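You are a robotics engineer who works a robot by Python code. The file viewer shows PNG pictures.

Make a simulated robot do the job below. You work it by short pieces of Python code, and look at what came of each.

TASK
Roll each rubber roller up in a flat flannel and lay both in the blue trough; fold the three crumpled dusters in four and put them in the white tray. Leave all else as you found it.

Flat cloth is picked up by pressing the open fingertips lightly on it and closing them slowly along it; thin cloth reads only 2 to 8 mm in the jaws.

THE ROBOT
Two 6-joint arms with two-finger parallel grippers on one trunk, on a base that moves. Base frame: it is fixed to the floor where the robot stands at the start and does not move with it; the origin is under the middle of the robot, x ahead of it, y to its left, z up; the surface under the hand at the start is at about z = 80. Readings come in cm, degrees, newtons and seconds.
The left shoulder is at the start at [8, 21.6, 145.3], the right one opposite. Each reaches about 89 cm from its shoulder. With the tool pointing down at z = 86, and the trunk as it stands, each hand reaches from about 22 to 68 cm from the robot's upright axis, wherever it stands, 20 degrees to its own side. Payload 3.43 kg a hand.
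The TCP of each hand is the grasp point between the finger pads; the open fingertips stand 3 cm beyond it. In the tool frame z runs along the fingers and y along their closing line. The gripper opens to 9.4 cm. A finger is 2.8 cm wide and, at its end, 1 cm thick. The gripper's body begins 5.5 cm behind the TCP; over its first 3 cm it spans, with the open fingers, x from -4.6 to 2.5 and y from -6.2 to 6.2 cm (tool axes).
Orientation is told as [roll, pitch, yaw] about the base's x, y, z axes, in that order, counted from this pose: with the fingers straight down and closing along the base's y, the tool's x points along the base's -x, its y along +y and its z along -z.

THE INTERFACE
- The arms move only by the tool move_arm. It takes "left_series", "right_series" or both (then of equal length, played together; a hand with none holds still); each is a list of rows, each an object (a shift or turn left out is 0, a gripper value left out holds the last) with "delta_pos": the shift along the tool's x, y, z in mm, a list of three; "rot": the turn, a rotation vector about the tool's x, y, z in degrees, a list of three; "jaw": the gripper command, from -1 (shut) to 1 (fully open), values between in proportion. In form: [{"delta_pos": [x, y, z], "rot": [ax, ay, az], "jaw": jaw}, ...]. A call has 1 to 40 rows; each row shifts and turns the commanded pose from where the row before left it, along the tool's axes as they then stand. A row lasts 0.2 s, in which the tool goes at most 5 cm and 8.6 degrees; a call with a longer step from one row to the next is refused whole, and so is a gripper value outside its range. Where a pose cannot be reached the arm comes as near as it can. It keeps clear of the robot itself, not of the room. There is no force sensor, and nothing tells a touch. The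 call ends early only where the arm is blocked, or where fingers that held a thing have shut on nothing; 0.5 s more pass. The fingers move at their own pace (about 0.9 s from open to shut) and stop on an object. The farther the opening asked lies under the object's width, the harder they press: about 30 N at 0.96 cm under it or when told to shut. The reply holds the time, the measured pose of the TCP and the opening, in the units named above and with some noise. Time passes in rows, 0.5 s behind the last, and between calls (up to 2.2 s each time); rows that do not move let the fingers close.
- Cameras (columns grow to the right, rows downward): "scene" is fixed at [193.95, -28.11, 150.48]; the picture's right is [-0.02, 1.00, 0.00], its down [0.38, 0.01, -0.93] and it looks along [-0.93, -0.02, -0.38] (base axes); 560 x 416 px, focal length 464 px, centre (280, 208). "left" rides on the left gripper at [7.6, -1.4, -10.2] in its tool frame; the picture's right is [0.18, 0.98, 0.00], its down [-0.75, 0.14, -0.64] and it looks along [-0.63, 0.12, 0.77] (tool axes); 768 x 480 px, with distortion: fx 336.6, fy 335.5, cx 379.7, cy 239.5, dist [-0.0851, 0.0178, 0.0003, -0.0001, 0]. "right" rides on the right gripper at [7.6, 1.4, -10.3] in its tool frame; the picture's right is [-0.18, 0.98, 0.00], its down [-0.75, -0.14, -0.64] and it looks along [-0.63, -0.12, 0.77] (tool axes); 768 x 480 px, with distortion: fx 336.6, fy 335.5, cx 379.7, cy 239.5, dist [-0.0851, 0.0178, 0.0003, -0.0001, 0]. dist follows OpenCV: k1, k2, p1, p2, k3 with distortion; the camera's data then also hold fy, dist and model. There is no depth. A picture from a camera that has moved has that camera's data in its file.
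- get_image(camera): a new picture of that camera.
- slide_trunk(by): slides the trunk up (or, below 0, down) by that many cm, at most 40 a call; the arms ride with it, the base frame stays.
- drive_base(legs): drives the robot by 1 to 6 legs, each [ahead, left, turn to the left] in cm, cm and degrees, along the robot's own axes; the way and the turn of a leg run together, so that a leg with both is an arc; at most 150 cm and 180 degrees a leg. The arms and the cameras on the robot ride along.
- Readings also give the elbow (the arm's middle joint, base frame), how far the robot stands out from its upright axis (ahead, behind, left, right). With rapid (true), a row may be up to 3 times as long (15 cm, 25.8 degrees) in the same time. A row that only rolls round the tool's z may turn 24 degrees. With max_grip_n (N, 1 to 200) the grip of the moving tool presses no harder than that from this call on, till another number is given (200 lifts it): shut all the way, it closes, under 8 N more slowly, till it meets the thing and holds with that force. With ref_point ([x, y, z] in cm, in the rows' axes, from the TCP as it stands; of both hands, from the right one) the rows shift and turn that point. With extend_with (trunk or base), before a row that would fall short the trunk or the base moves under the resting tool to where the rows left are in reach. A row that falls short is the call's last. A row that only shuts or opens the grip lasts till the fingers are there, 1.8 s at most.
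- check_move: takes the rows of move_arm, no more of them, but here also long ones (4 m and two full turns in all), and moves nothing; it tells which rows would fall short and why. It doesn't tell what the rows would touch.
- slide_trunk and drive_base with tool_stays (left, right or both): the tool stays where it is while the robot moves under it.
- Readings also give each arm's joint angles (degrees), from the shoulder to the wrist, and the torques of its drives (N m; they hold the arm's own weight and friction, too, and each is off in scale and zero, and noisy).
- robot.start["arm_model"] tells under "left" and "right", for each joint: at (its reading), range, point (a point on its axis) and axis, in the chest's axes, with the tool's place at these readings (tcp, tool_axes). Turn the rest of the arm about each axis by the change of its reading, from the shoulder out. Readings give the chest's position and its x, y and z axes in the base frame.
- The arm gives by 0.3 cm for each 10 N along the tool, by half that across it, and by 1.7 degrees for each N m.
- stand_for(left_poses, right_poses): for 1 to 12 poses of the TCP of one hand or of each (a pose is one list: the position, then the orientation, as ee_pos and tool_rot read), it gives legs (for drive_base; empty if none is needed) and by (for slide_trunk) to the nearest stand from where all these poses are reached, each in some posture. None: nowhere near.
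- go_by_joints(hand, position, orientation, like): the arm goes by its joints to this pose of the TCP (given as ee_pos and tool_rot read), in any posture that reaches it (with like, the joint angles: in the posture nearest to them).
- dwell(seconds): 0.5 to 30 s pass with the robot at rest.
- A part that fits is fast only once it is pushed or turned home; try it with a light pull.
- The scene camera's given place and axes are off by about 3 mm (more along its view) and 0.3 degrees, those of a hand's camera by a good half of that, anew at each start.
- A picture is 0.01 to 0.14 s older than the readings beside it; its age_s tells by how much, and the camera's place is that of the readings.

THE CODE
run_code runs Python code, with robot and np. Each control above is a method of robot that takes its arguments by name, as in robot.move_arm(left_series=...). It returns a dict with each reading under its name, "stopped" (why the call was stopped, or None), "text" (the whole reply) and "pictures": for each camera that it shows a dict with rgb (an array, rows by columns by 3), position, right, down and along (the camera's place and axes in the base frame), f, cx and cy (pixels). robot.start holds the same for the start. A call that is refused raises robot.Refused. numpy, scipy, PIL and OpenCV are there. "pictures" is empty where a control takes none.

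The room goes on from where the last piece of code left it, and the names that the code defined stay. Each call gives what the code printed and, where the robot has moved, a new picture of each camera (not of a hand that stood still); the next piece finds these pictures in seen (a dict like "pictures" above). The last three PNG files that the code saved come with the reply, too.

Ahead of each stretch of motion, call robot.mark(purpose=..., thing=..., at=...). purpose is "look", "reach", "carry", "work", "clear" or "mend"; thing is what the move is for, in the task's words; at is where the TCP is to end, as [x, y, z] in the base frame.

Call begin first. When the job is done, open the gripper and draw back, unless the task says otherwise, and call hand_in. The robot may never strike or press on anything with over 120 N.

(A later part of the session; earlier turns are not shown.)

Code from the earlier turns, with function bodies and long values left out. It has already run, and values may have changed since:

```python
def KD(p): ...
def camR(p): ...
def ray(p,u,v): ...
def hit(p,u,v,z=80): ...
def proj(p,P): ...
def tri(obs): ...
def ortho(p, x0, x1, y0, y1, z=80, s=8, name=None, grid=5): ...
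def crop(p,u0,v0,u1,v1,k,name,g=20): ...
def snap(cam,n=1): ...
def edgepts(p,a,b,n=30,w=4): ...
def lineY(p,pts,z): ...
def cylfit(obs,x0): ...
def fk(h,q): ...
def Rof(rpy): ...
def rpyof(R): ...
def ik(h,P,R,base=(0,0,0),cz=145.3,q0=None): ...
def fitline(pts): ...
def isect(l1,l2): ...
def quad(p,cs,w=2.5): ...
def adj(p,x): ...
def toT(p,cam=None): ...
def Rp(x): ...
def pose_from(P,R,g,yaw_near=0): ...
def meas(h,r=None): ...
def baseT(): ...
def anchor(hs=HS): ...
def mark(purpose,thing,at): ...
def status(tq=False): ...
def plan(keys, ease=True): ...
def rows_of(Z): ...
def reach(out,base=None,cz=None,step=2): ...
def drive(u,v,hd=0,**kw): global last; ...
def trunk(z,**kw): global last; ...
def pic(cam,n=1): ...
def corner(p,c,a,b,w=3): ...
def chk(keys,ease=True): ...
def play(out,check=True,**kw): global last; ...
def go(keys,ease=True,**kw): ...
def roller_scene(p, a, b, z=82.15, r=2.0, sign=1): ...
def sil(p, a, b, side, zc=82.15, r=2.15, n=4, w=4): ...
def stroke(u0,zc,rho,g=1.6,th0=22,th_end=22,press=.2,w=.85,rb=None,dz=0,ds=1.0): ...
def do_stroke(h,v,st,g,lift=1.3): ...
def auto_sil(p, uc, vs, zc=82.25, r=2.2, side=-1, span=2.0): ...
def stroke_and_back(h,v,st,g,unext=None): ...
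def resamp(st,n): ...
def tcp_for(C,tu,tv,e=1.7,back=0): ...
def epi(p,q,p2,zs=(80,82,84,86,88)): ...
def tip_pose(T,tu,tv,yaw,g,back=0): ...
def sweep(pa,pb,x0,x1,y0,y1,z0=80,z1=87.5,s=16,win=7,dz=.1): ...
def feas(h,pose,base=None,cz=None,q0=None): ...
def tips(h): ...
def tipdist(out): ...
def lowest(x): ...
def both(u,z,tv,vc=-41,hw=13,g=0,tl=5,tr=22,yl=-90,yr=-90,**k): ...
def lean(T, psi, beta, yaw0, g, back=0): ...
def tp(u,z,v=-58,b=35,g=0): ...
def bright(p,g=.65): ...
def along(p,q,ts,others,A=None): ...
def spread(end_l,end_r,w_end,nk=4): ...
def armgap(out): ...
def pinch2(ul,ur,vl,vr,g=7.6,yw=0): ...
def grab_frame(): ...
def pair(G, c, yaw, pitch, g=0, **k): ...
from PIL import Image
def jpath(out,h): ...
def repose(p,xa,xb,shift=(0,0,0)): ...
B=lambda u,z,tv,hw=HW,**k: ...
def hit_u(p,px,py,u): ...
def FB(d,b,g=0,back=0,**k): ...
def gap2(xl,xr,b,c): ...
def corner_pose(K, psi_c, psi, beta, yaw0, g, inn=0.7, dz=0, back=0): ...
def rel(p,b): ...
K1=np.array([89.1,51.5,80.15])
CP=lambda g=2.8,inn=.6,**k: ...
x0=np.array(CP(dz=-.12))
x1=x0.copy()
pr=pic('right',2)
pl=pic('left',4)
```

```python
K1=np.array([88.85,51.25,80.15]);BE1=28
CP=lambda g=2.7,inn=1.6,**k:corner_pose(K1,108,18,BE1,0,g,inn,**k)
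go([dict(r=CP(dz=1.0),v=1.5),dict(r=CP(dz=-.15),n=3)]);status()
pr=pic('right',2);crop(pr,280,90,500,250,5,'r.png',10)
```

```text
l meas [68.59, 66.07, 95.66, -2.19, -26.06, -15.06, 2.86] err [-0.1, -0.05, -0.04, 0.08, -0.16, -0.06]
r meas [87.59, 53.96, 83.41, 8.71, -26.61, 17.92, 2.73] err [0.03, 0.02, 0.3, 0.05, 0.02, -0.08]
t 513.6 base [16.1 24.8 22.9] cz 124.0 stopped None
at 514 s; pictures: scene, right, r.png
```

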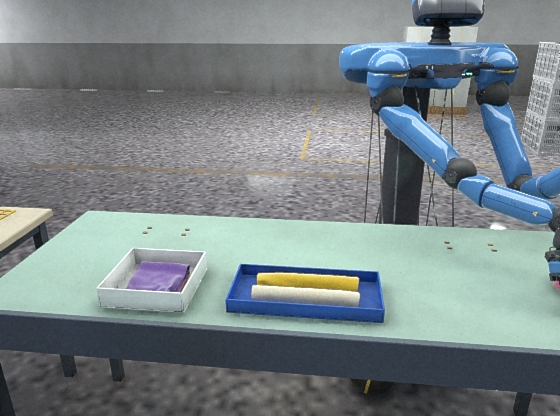

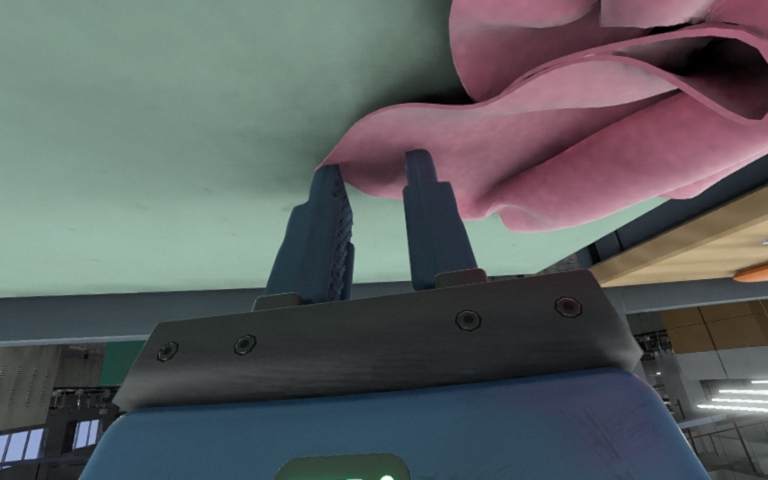

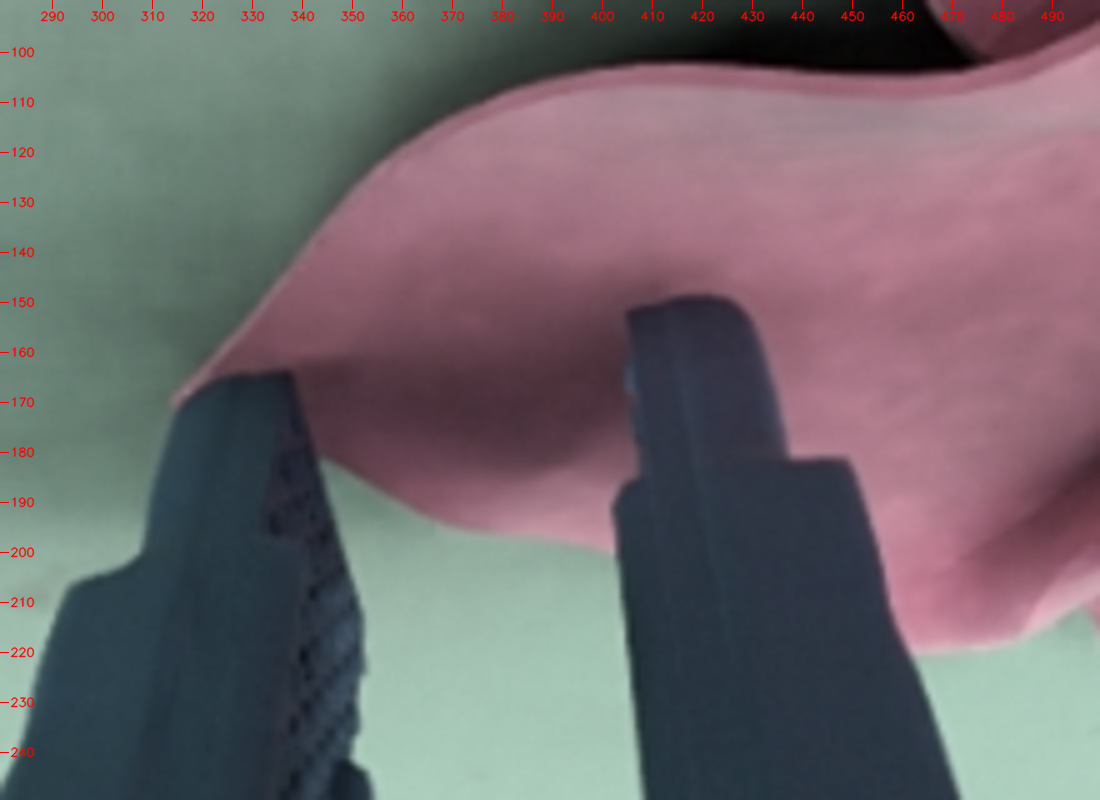

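```python
x0=np.array(CP(dz=-.12));x0[:2]+=.85*np.array([np.cos(np.radians(108)),np.sin(np.radians(108))]);x0[6]=0
go([dict(r=list(x0),n=5)],ease=False);status()
pr=pic('right');crop(pr,280,90,500,250,5,'a.png',10)
```

```text
l meas [68.62, 66.06, 95.64, -2.19, -26.06, -15.06, 2.86] err [-0.07, -0.05, -0.06, 0.08, -0.16, -0.06]
r meas [87.36, 54.79, 83.42, 8.77, -26.8, 17.93, 0.0] err [0.06, 0.04, 0.28, 0.11, -0.17, -0.07]
t 515.0 base [16.1 24.8 22.9] cz 124.0 stopped None
at 515 s; pictures: scene, right, a.png
```

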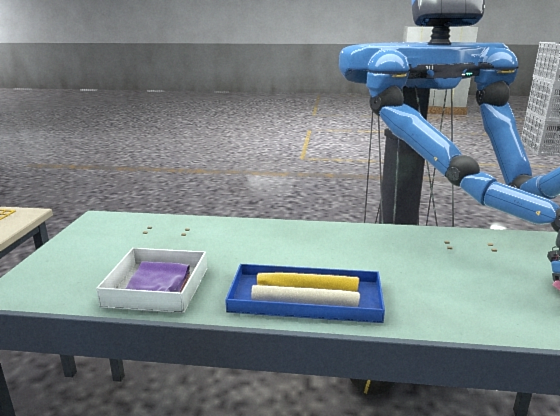

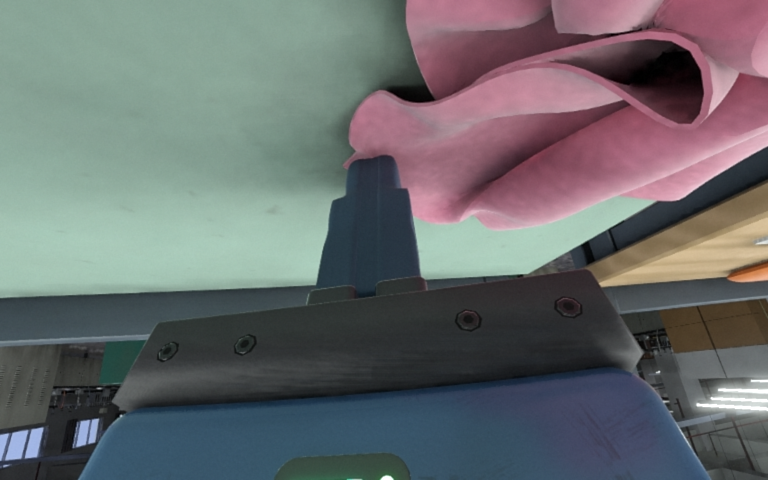

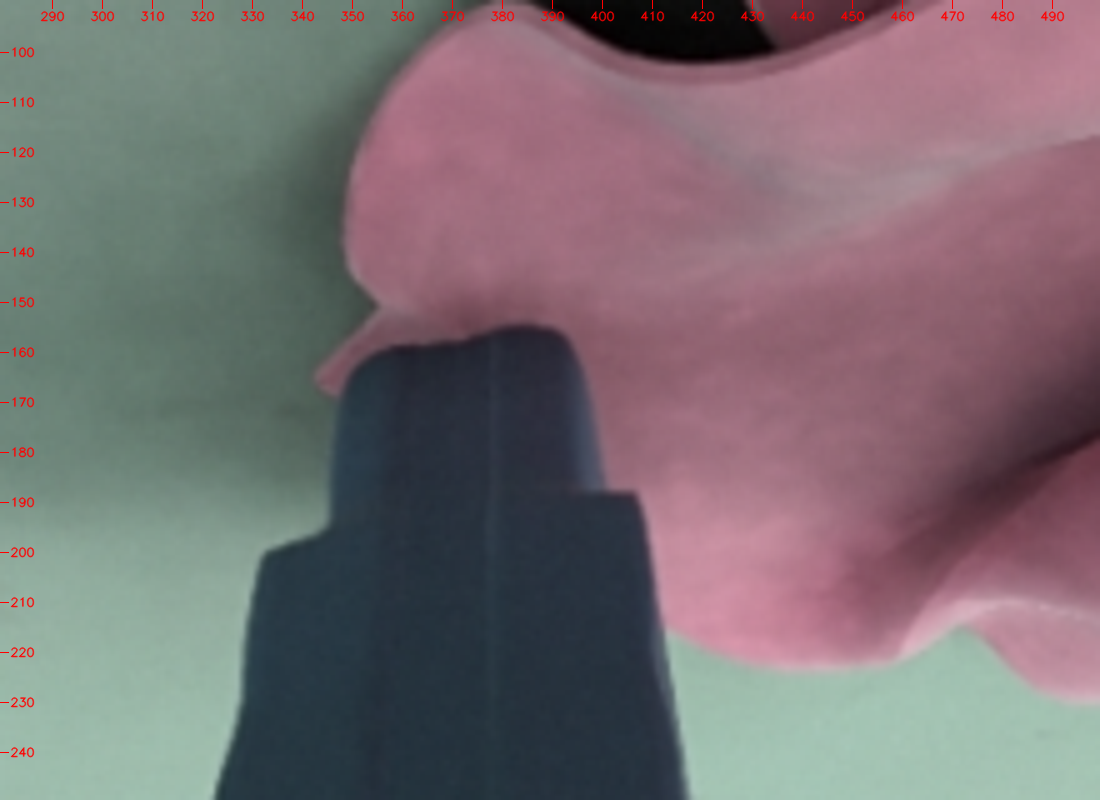

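```python
Kc=K1+(1.6+1.35+.85)*np.array([np.cos(np.radians(108)),np.sin(np.radians(108)),0])
def press_at(P,psi,b,g=0,dz=-.12): return corner_pose([P[0],P[1],80],psi+90,psi,b,0,0,0,dz=dz)[:6]+[g]
print(np.round(press_at(Kc,18,28),2),x0.round(2))
keys=[dict(r=press_at(Kc+[-2.5,-4.5,0],16,27),v=1.5),dict(r=press_at([77.5,39.5],4,20),v=2)]
print(armgap(plan(keys)),feas('right',np.array(tip_pose([77.5,40,80],0,0,0,3))))
go(keys);status()
pr=pic('right',2);pl=pic('left',2);ps=pic('scene',2);crop(ps,470,250,560,330,10,'s.png',10)
```

```text
[ 87.3   54.74  83.14   8.65 -26.63  18.     0.  ] [ 87.3   54.74  83.14   8.65 -26.63  18.     0.  ]
[8.7, 9.3, 10.2, 11.9, 14.0, 16.0, 16.6] (True, array([ -12.2,   36.3,    0. ,   72.1,    0. , -108.4,   35. ]))
l meas [68.61, 66.09, 95.63, -2.29, -26.03, -15.08, 2.86] err [-0.08, -0.02, -0.07, -0.02, -0.13, -0.08]
r meas [77.55, 39.61, 83.41, 1.57, -20.44, 4.12, 0.0] err [-0.0, 0.1, 0.27, 0.17, -0.49, 0.12]
t 517.7 base [16.1 24.8 22.9] cz 124.0 stopped None
at 518 s; pictures: scene, right, s.png
```

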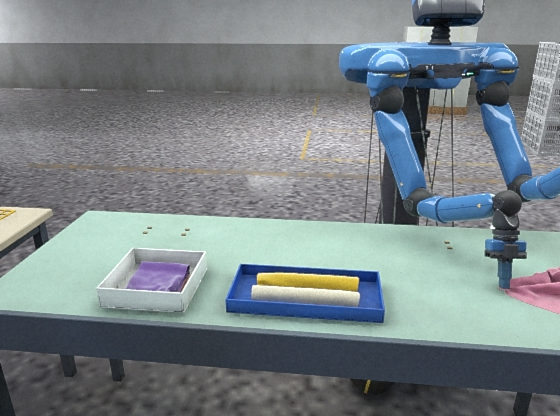

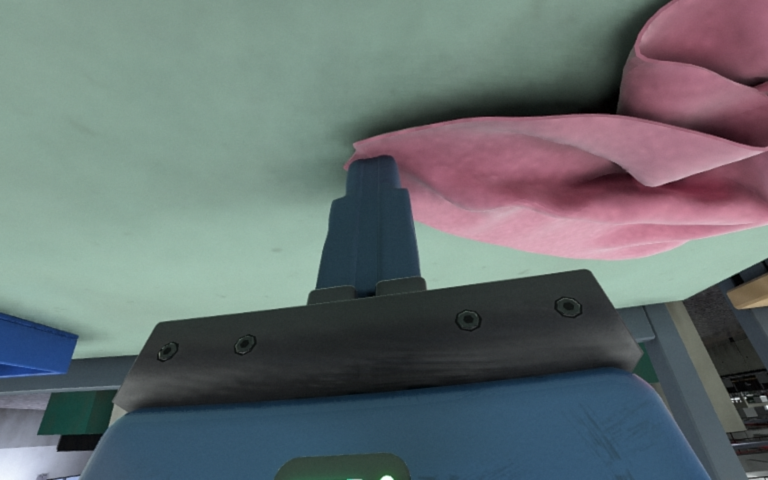

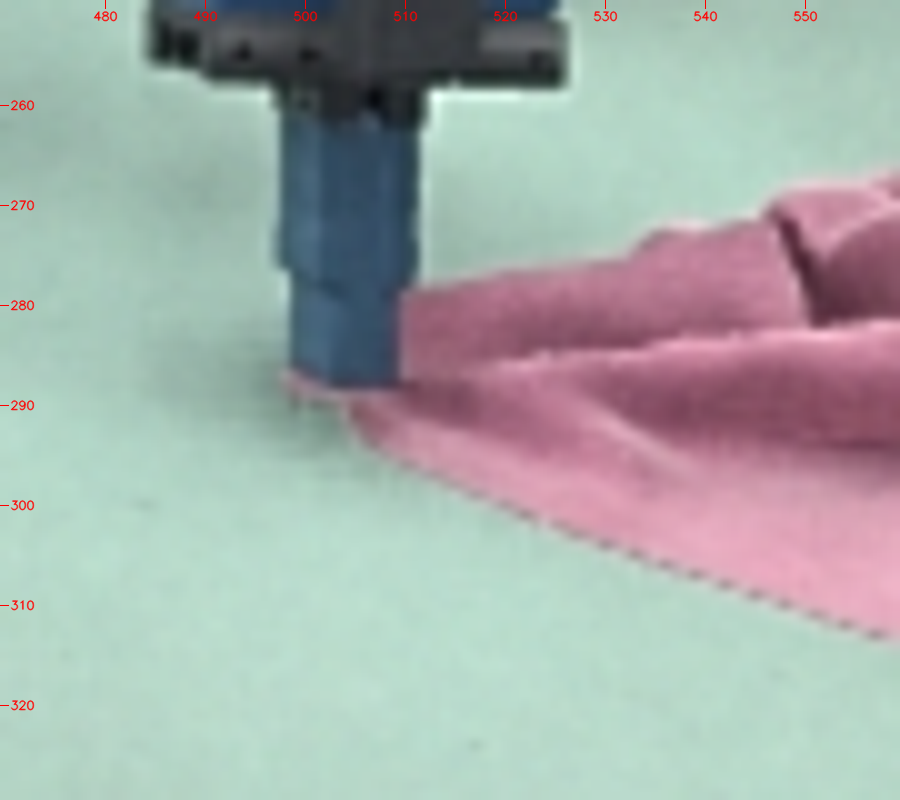

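```python
go([dict(r=tip_pose([78.3,39.7,81.6],1,-15,3,0),n=2),dict(r=tip_pose([77.5,40,84],0,-8,0,0),n=2)]);status()
pr=pic('right',2);pl=pic('left',2);ps=pic('scene',2);crop(ps,470,250,560,330,10,'s.png',10);ortho(pr,70,90,32,52,80.15,44,'r.png',1);Image.fromarray(pl['rgb']).save('l.png')
```

```text
l meas [68.65, 66.1, 95.6, -2.26, -25.94, -15.09, 2.86] err [-0.04, -0.02, -0.1, 0.01, -0.03, -0.09]
r meas [77.15, 39.98, 87.03, -0.03, -7.9, -0.2, 0.0] err [0.07, -0.02, 0.06, -0.03, 0.1, -0.2]
t 519.2 base [16.2 24.8 22.9] cz 124.0 stopped None
at 519 s; pictures: scene, right, s.png, r.png, l.png
```

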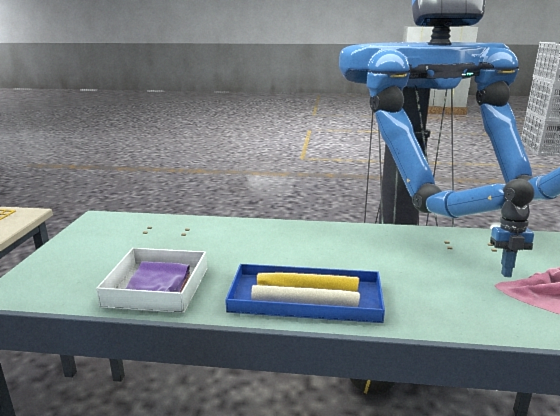

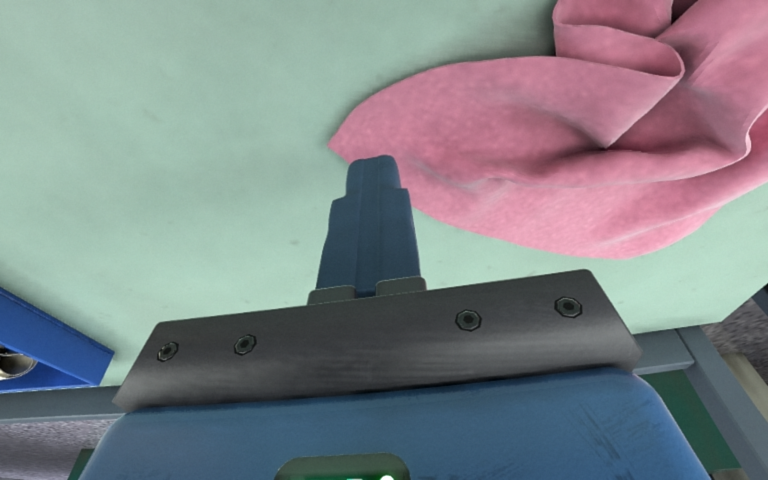

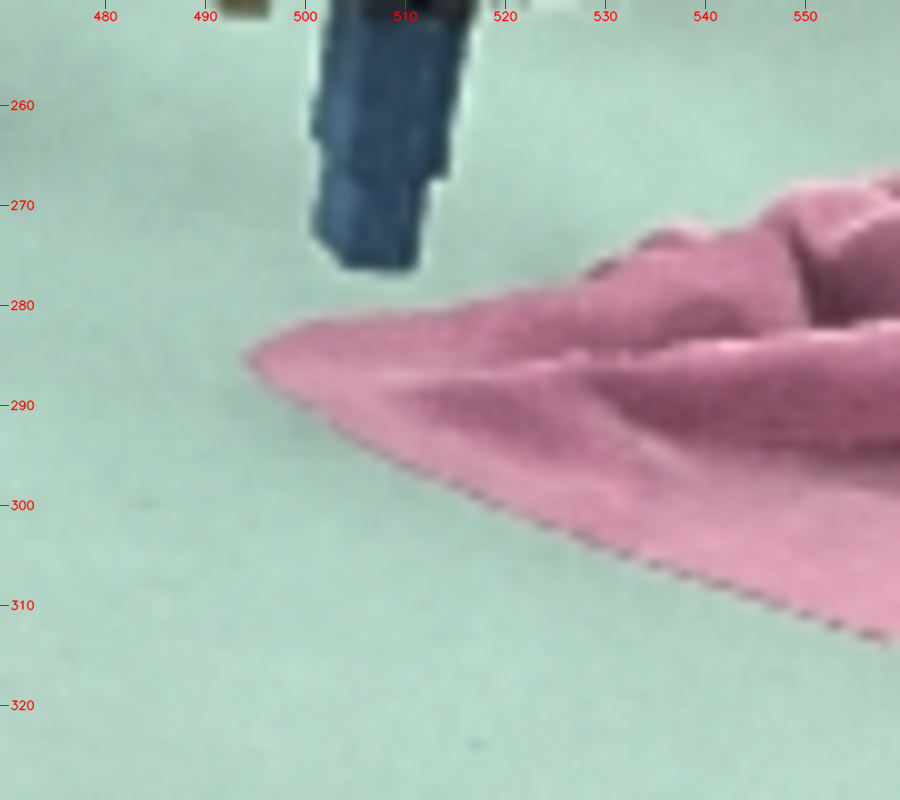

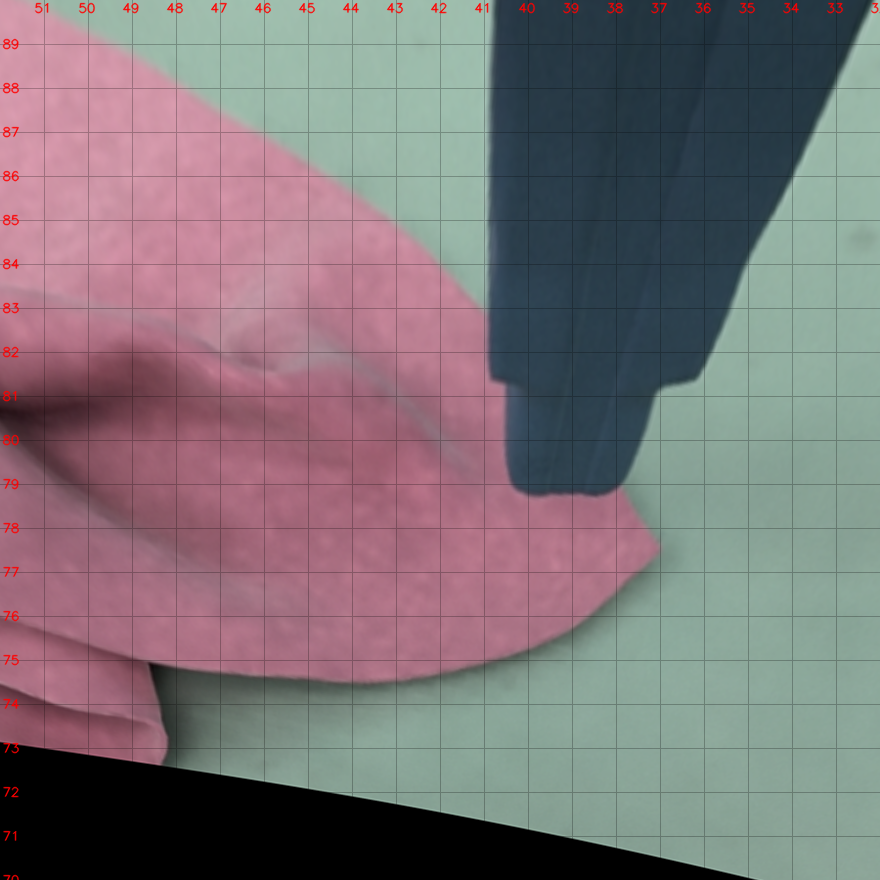

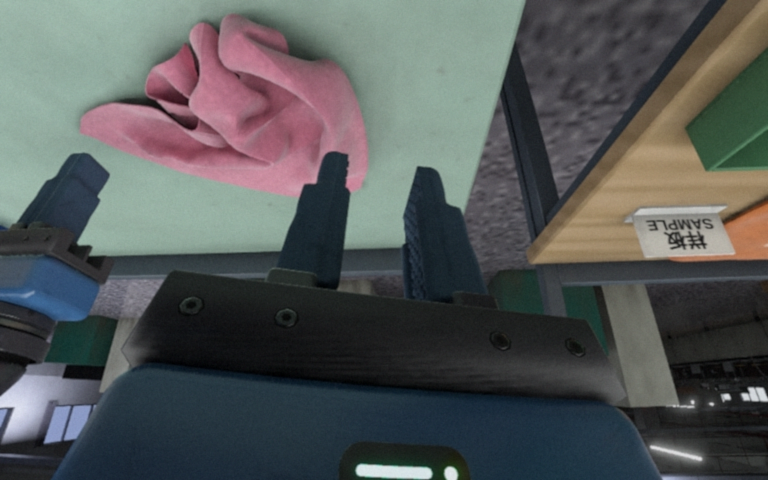

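```python
K1=np.array([77.6,37.0,80.15]);g=3.5
Pc=np.array([77.6,37.0+1.25+g/2])
mark('reach','pink duster corner',[77.6,40,83])
go([dict(r=tip_pose([*Pc,82],0,-2,1,g),n=3),dict(r=tip_pose([*Pc,79.9],0,0,1,g),n=3)]);status(True)
pr=pic('right',2);crop(pr,270,90,510,260,4,'r.png',10);ps=pic('scene',2);crop(ps,470,250,560,330,10,'s.png',10)
```

```text
l meas [68.59, 66.08, 95.66, -2.19, -26.06, -15.06, 2.86] err [-0.1, -0.04, -0.04, 0.08, -0.16, -0.06] tq [-0.94, 10.07, 0.53, 8.96, 0.21, 0.85, 0.09]
r meas [77.59, 40.06, 83.14, -0.1, -0.2, 0.9, 3.51] err [-0.01, 0.06, 0.24, -0.1, -0.2, -0.1] tq [-0.25, 15.69, 0.27, 6.11, 0.01, -0.11, -0.14]
t 520.8 base [16.1 24.8 22.9] cz 124.0 stopped None
at 521 s; pictures: scene, right, r.png, s.png
```

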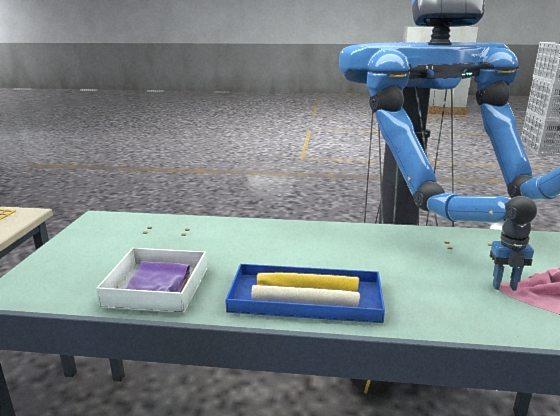

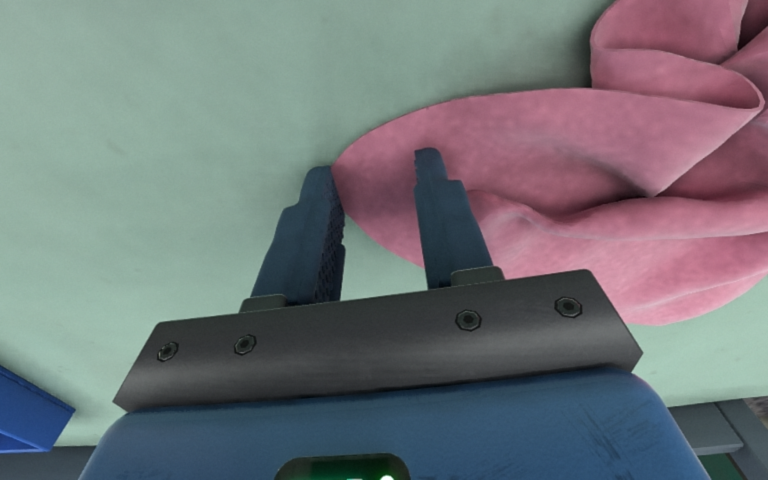

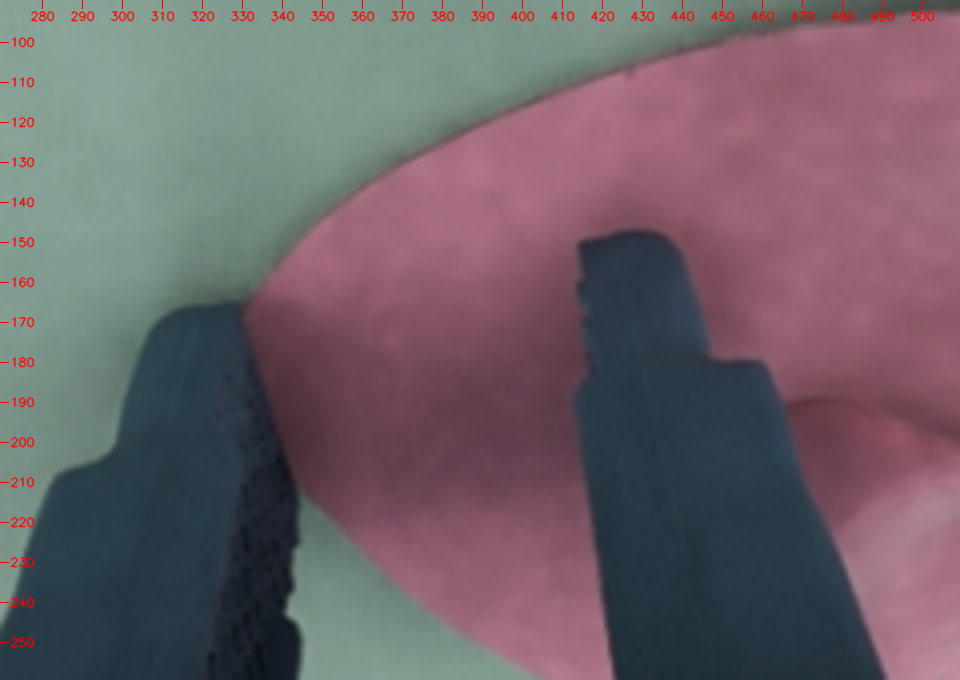

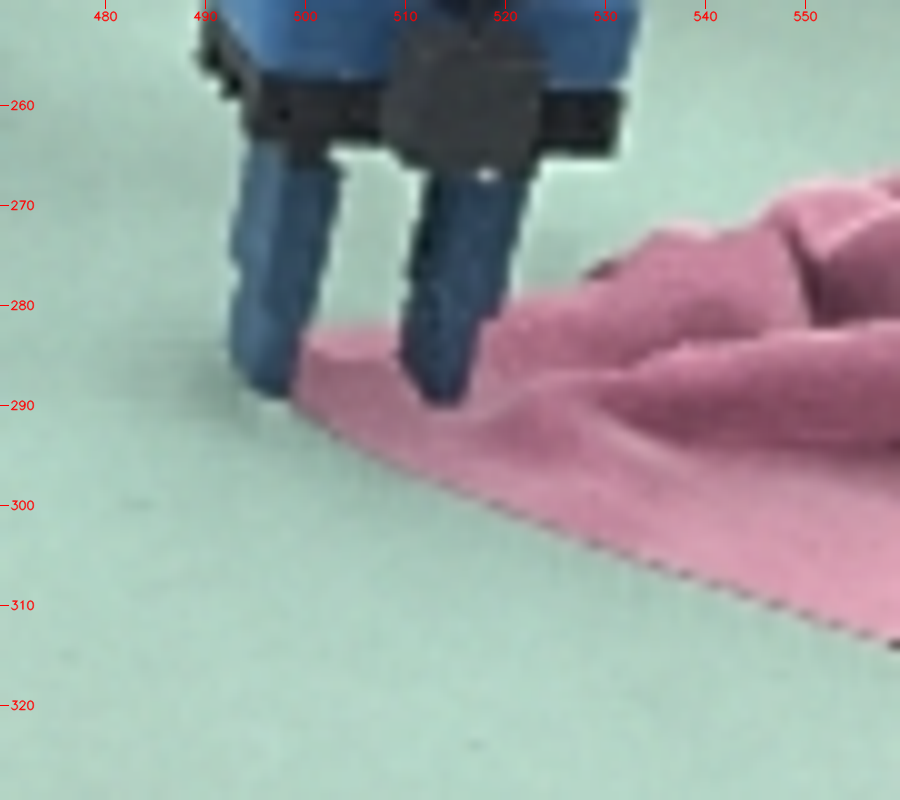

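```python
go([dict(r=tip_pose([Pc[0],Pc[1]-1.0,79.9],0,0,1,0),n=6)],ease=False);status()
pr=pic('right',2);crop(pr,270,90,510,260,4,'r.png',10);ps=pic('scene',2);crop(ps,470,250,560,330,10,'s.png',10)
```

```text
l meas [68.59, 66.11, 95.62, -2.29, -26.03, -15.08, 2.86] err [-0.1, -0.01, -0.08, -0.02, -0.13, -0.08]
r meas [77.61, 39.15, 83.18, 0.5, -0.19, 1.1, 0.89] err [0.01, 0.15, 0.28, 0.5, -0.19, 0.1]
t 522.2 base [16.1 24.8 22.9] cz 124.0 stopped None
at 522 s; pictures: scene, right, r.png, s.png
```

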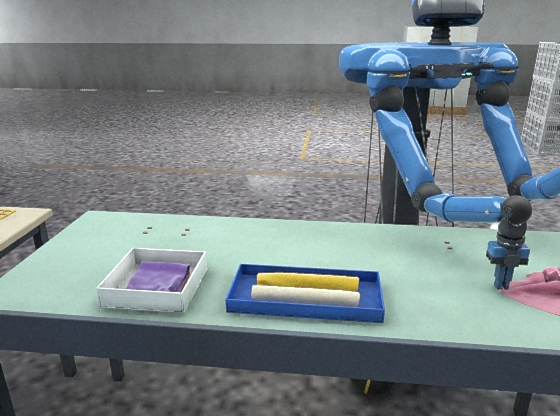

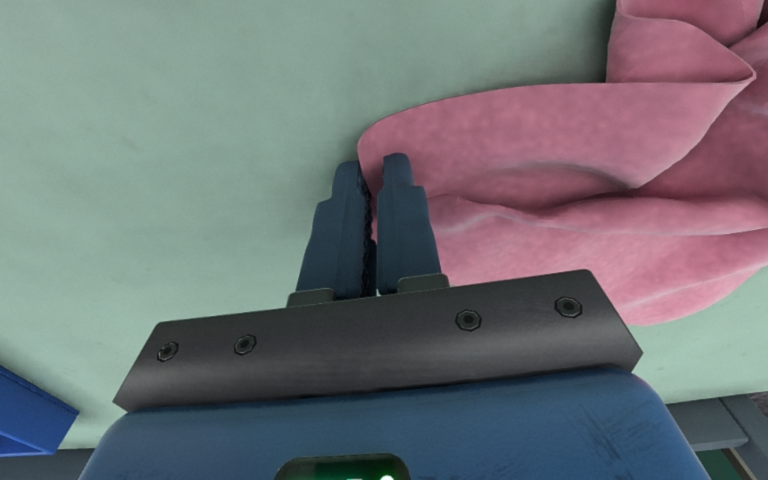

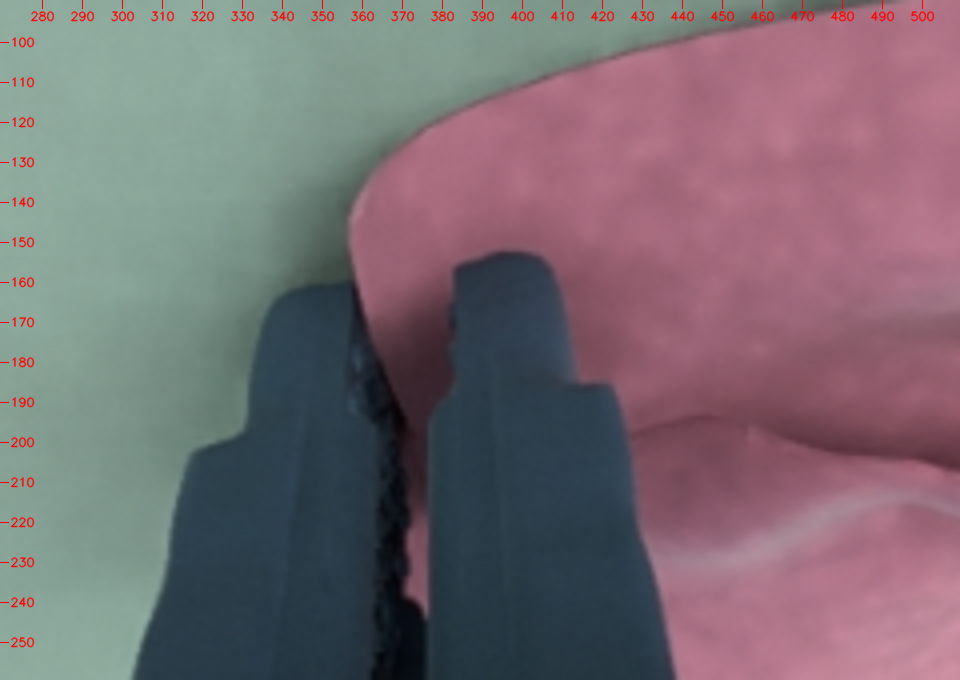

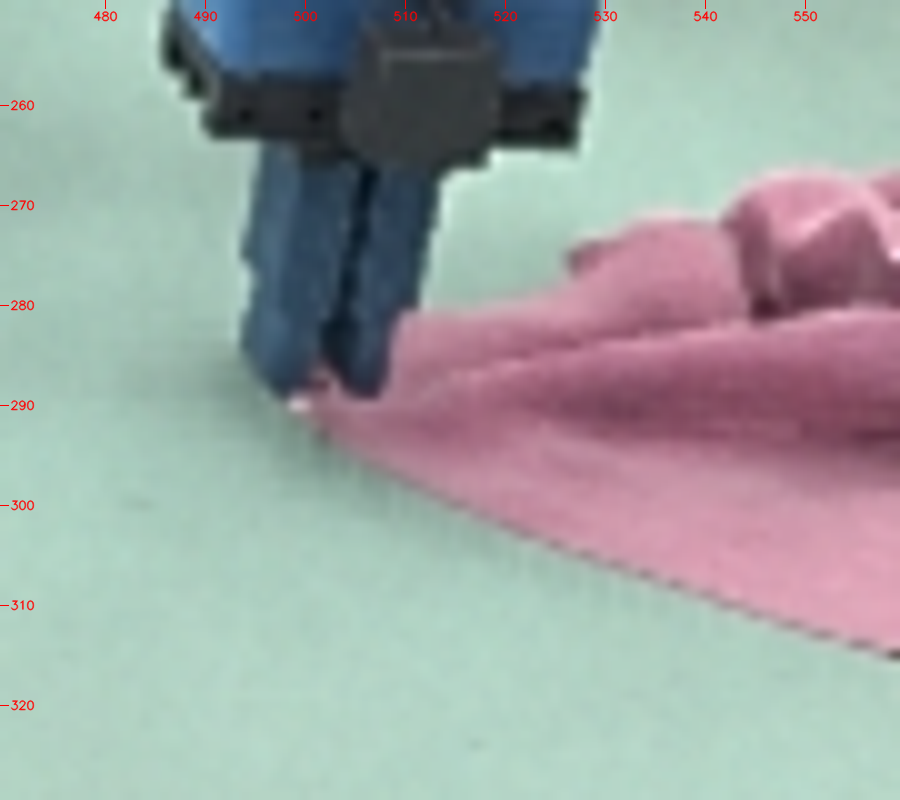

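```python
P0=np.array([Pc[0],Pc[1]-1.0])
go([dict(r=tip_pose([*P0,80.3],0,0,1,0),n=2),dict(r=tip_pose([P0[0]-.5,P0[1]-.5,83],0,-4,3,0),n=2),dict(r=tip_pose([P0[0]-2,P0[1]-2,87],2,-10,10,0),v=2.5)]);status()
pr=pic('right',2);crop(pr,270,40,510,260,4,'r.png',10);ps=pic('scene',2);crop(ps,470,240,560,330,10,'s.png',10);pl=pic('left',2);Image.fromarray(pl['rgb']).save('l.png')
```

```text
Traceback (most recent call last):
  File "code165", line 2, in <module>
    go([dict(r=tip_pose([*P0,80.3],0,0,1,0),n=2),dict(r=tip_pose([P0[0]-.5,P0[1]-.5,83],0,-4,3,0),n=2),dict(r=tip_pose([P0[0]-2,P0[1]-2,87],2,-10,10,0),v=2.5)]);status()
    ~~^^^^^^^^^^^^^^^^^^^^^^^^^^^^^^^^^^^^^^^^^^^^^^^^^^^^^^^^^^^^^^^^^^^^^^^^^^^^^^^^^^^^^^^^^^^^^^^^^^^^^^^^^^^^^^^^^^^^^^^^^^^^^^^^^^^^^^^^^^^^^^^^^^^^^^^^^^
  File "code16", line 18, in go
    def go(keys,ease=True,**kw): return play(plan(keys,ease),**kw)
                                        ~~~~^^^^^^^^^^^^^^^^^^^^^^
  File "code16", line 9, in play
    if 'every row is in reach' not in c['text']: raise RuntimeError('chunk %d: '%i+c['text'])
                                                 ^^^^^^^^^^^^^^^^^^^^^^^^^^^^^^^^^^^^^^^^^^^^
RuntimeError: chunk 0: right hand would fall short: row 6 (row 6: joint 5 at its end (1 is at the shoulder); short by 2.1 cm and 4.0 degrees; the last pose is in reach with the trunk moved by 5.0 cm; with extend_with the robot looks for a place from which the rows are in reach)
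at 522 s; pictures: scene
```

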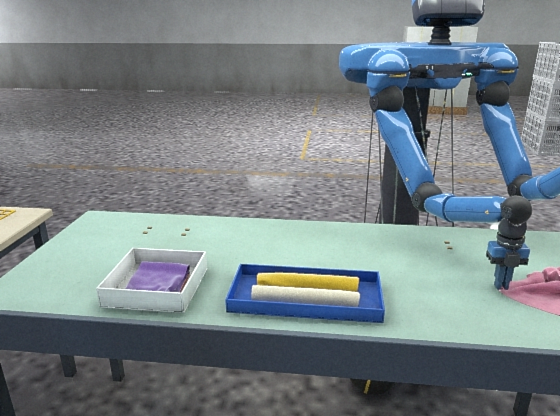

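```python
go([dict(r=tip_pose([*P0,80.3],0,0,1,0),n=2),dict(r=tip_pose([P0[0],P0[1]-.5,82.5],0,-8,3,0),n=2),dict(r=tip_pose([P0[0]-.5,P0[1]-2,86.5],4,-24,12,0),v=2.5)]);status()
pr=pic('right',2);crop(pr,270,40,510,260,4,'r.png',10);ps=pic('scene',2);crop(ps,470,240,560,330,10,'s.png',10);pl=pic('left',2);Image.fromarray(pl['rgb']).save('l.png')
```

```text
l meas [68.65, 66.1, 95.6, -2.26, -25.94, -15.09, 2.86] err [-0.04, -0.02, -0.1, 0.01, -0.03, -0.09]
r meas [75.89, 36.78, 89.23, 4.06, -23.88, 11.89, 0.19] err [0.01, -0.02, -0.0, 0.06, 0.12, -0.11]
t 524.1 base [16.2 24.8 22.9] cz 124.0 stopped None
at 524 s; pictures: scene, right, r.png, s.png, l.png
```

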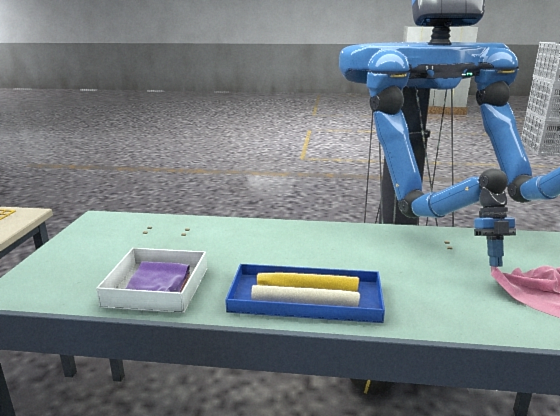

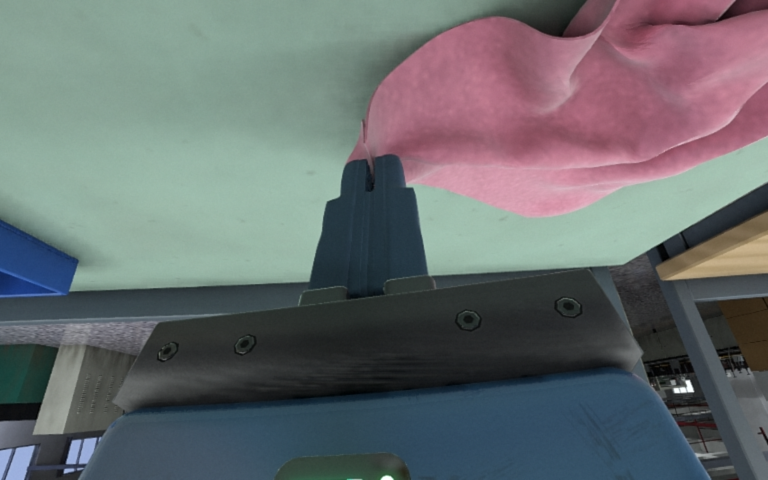

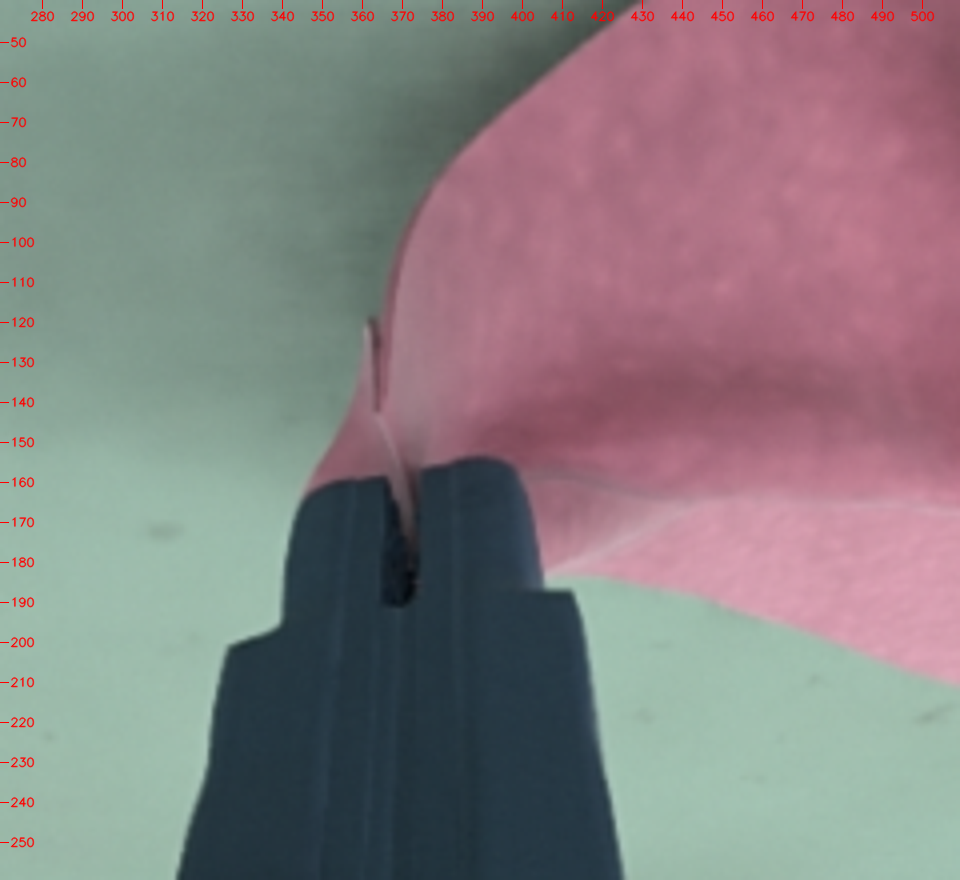

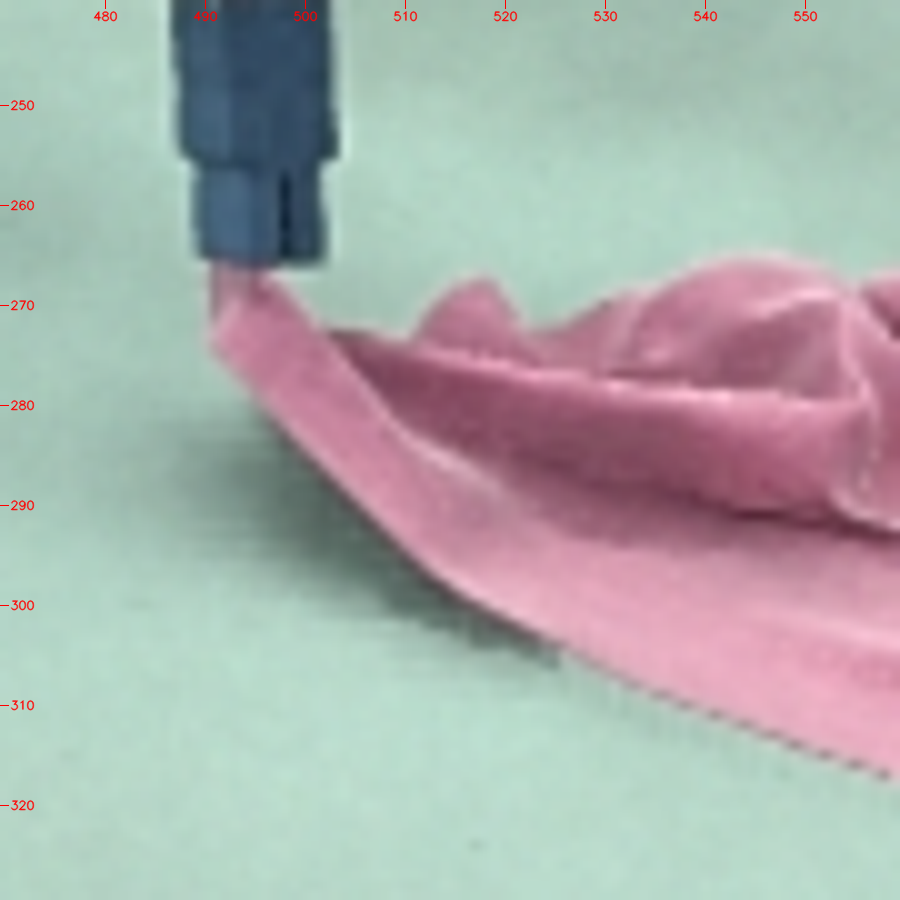

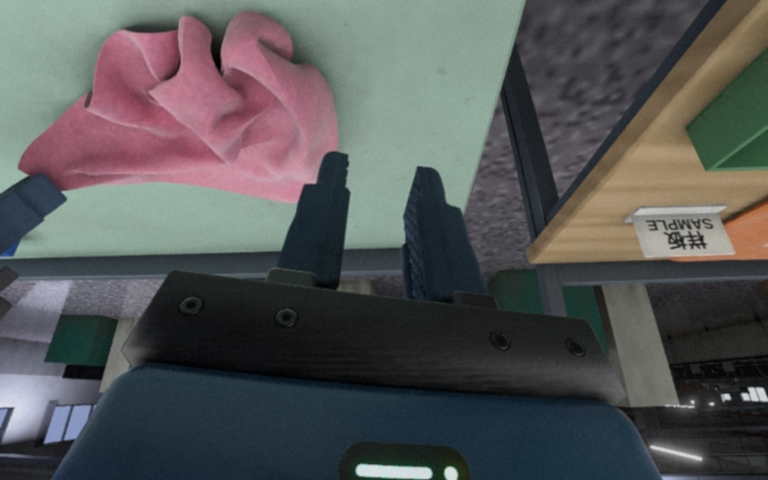

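```python
def relT(a,l,z):
    (u,v,h),_=baseT();h=np.radians(h);return [u+a*np.cos(h)-l*np.sin(h),v+a*np.sin(h)+l*np.cos(h),z]
mark('carry','pink duster',[68,-7,128.5])
trunk(145.3)
hd=baseT()[0][2]
keys=[dict(l=lean(relT(53,28,106),hd-45,55,-15,3.4),r=lean(relT(58,-6,118),hd+2,42,40,0),v=3.5),dict(l=lean(relT(50,23,102),hd-73,75,-17,3.6),r=lean(relT(53,0,127),hd+8,55,82,0),v=3)]
out=plan(keys);print(armgap(out),chk(keys)['text']);go(keys)
drive(16.3,-7.4,0);last=robot.dwell(seconds=2);status()
pl=pic('left');ps=pic('scene');crop(ps,290,90,420,280,5,'s.png',10);crop(bright(pl),220,0,540,300,3,'l.png')
```

```text
[17.9, 19.5, 23.2, 27.3, 29.5, 29.8, 28.1, 26.3, 25.7] every row is in reach
l meas [65.43, 18.45, 102.8, -71.59, -22.5, -89.56, 3.46] err [-0.04, -0.28, 0.08, 0.17, -0.0, -0.09]
r meas [66.86, -7.51, 128.71, 7.62, -54.41, 90.39, 0.19] err [-0.05, -0.33, 0.03, 0.23, 0.02, -0.0]
t 537.8 base [16.3 -7.4  0.2] cz 145.3 stopped None
at 539 s; pictures: scene, right, left, s.png, l.png
```

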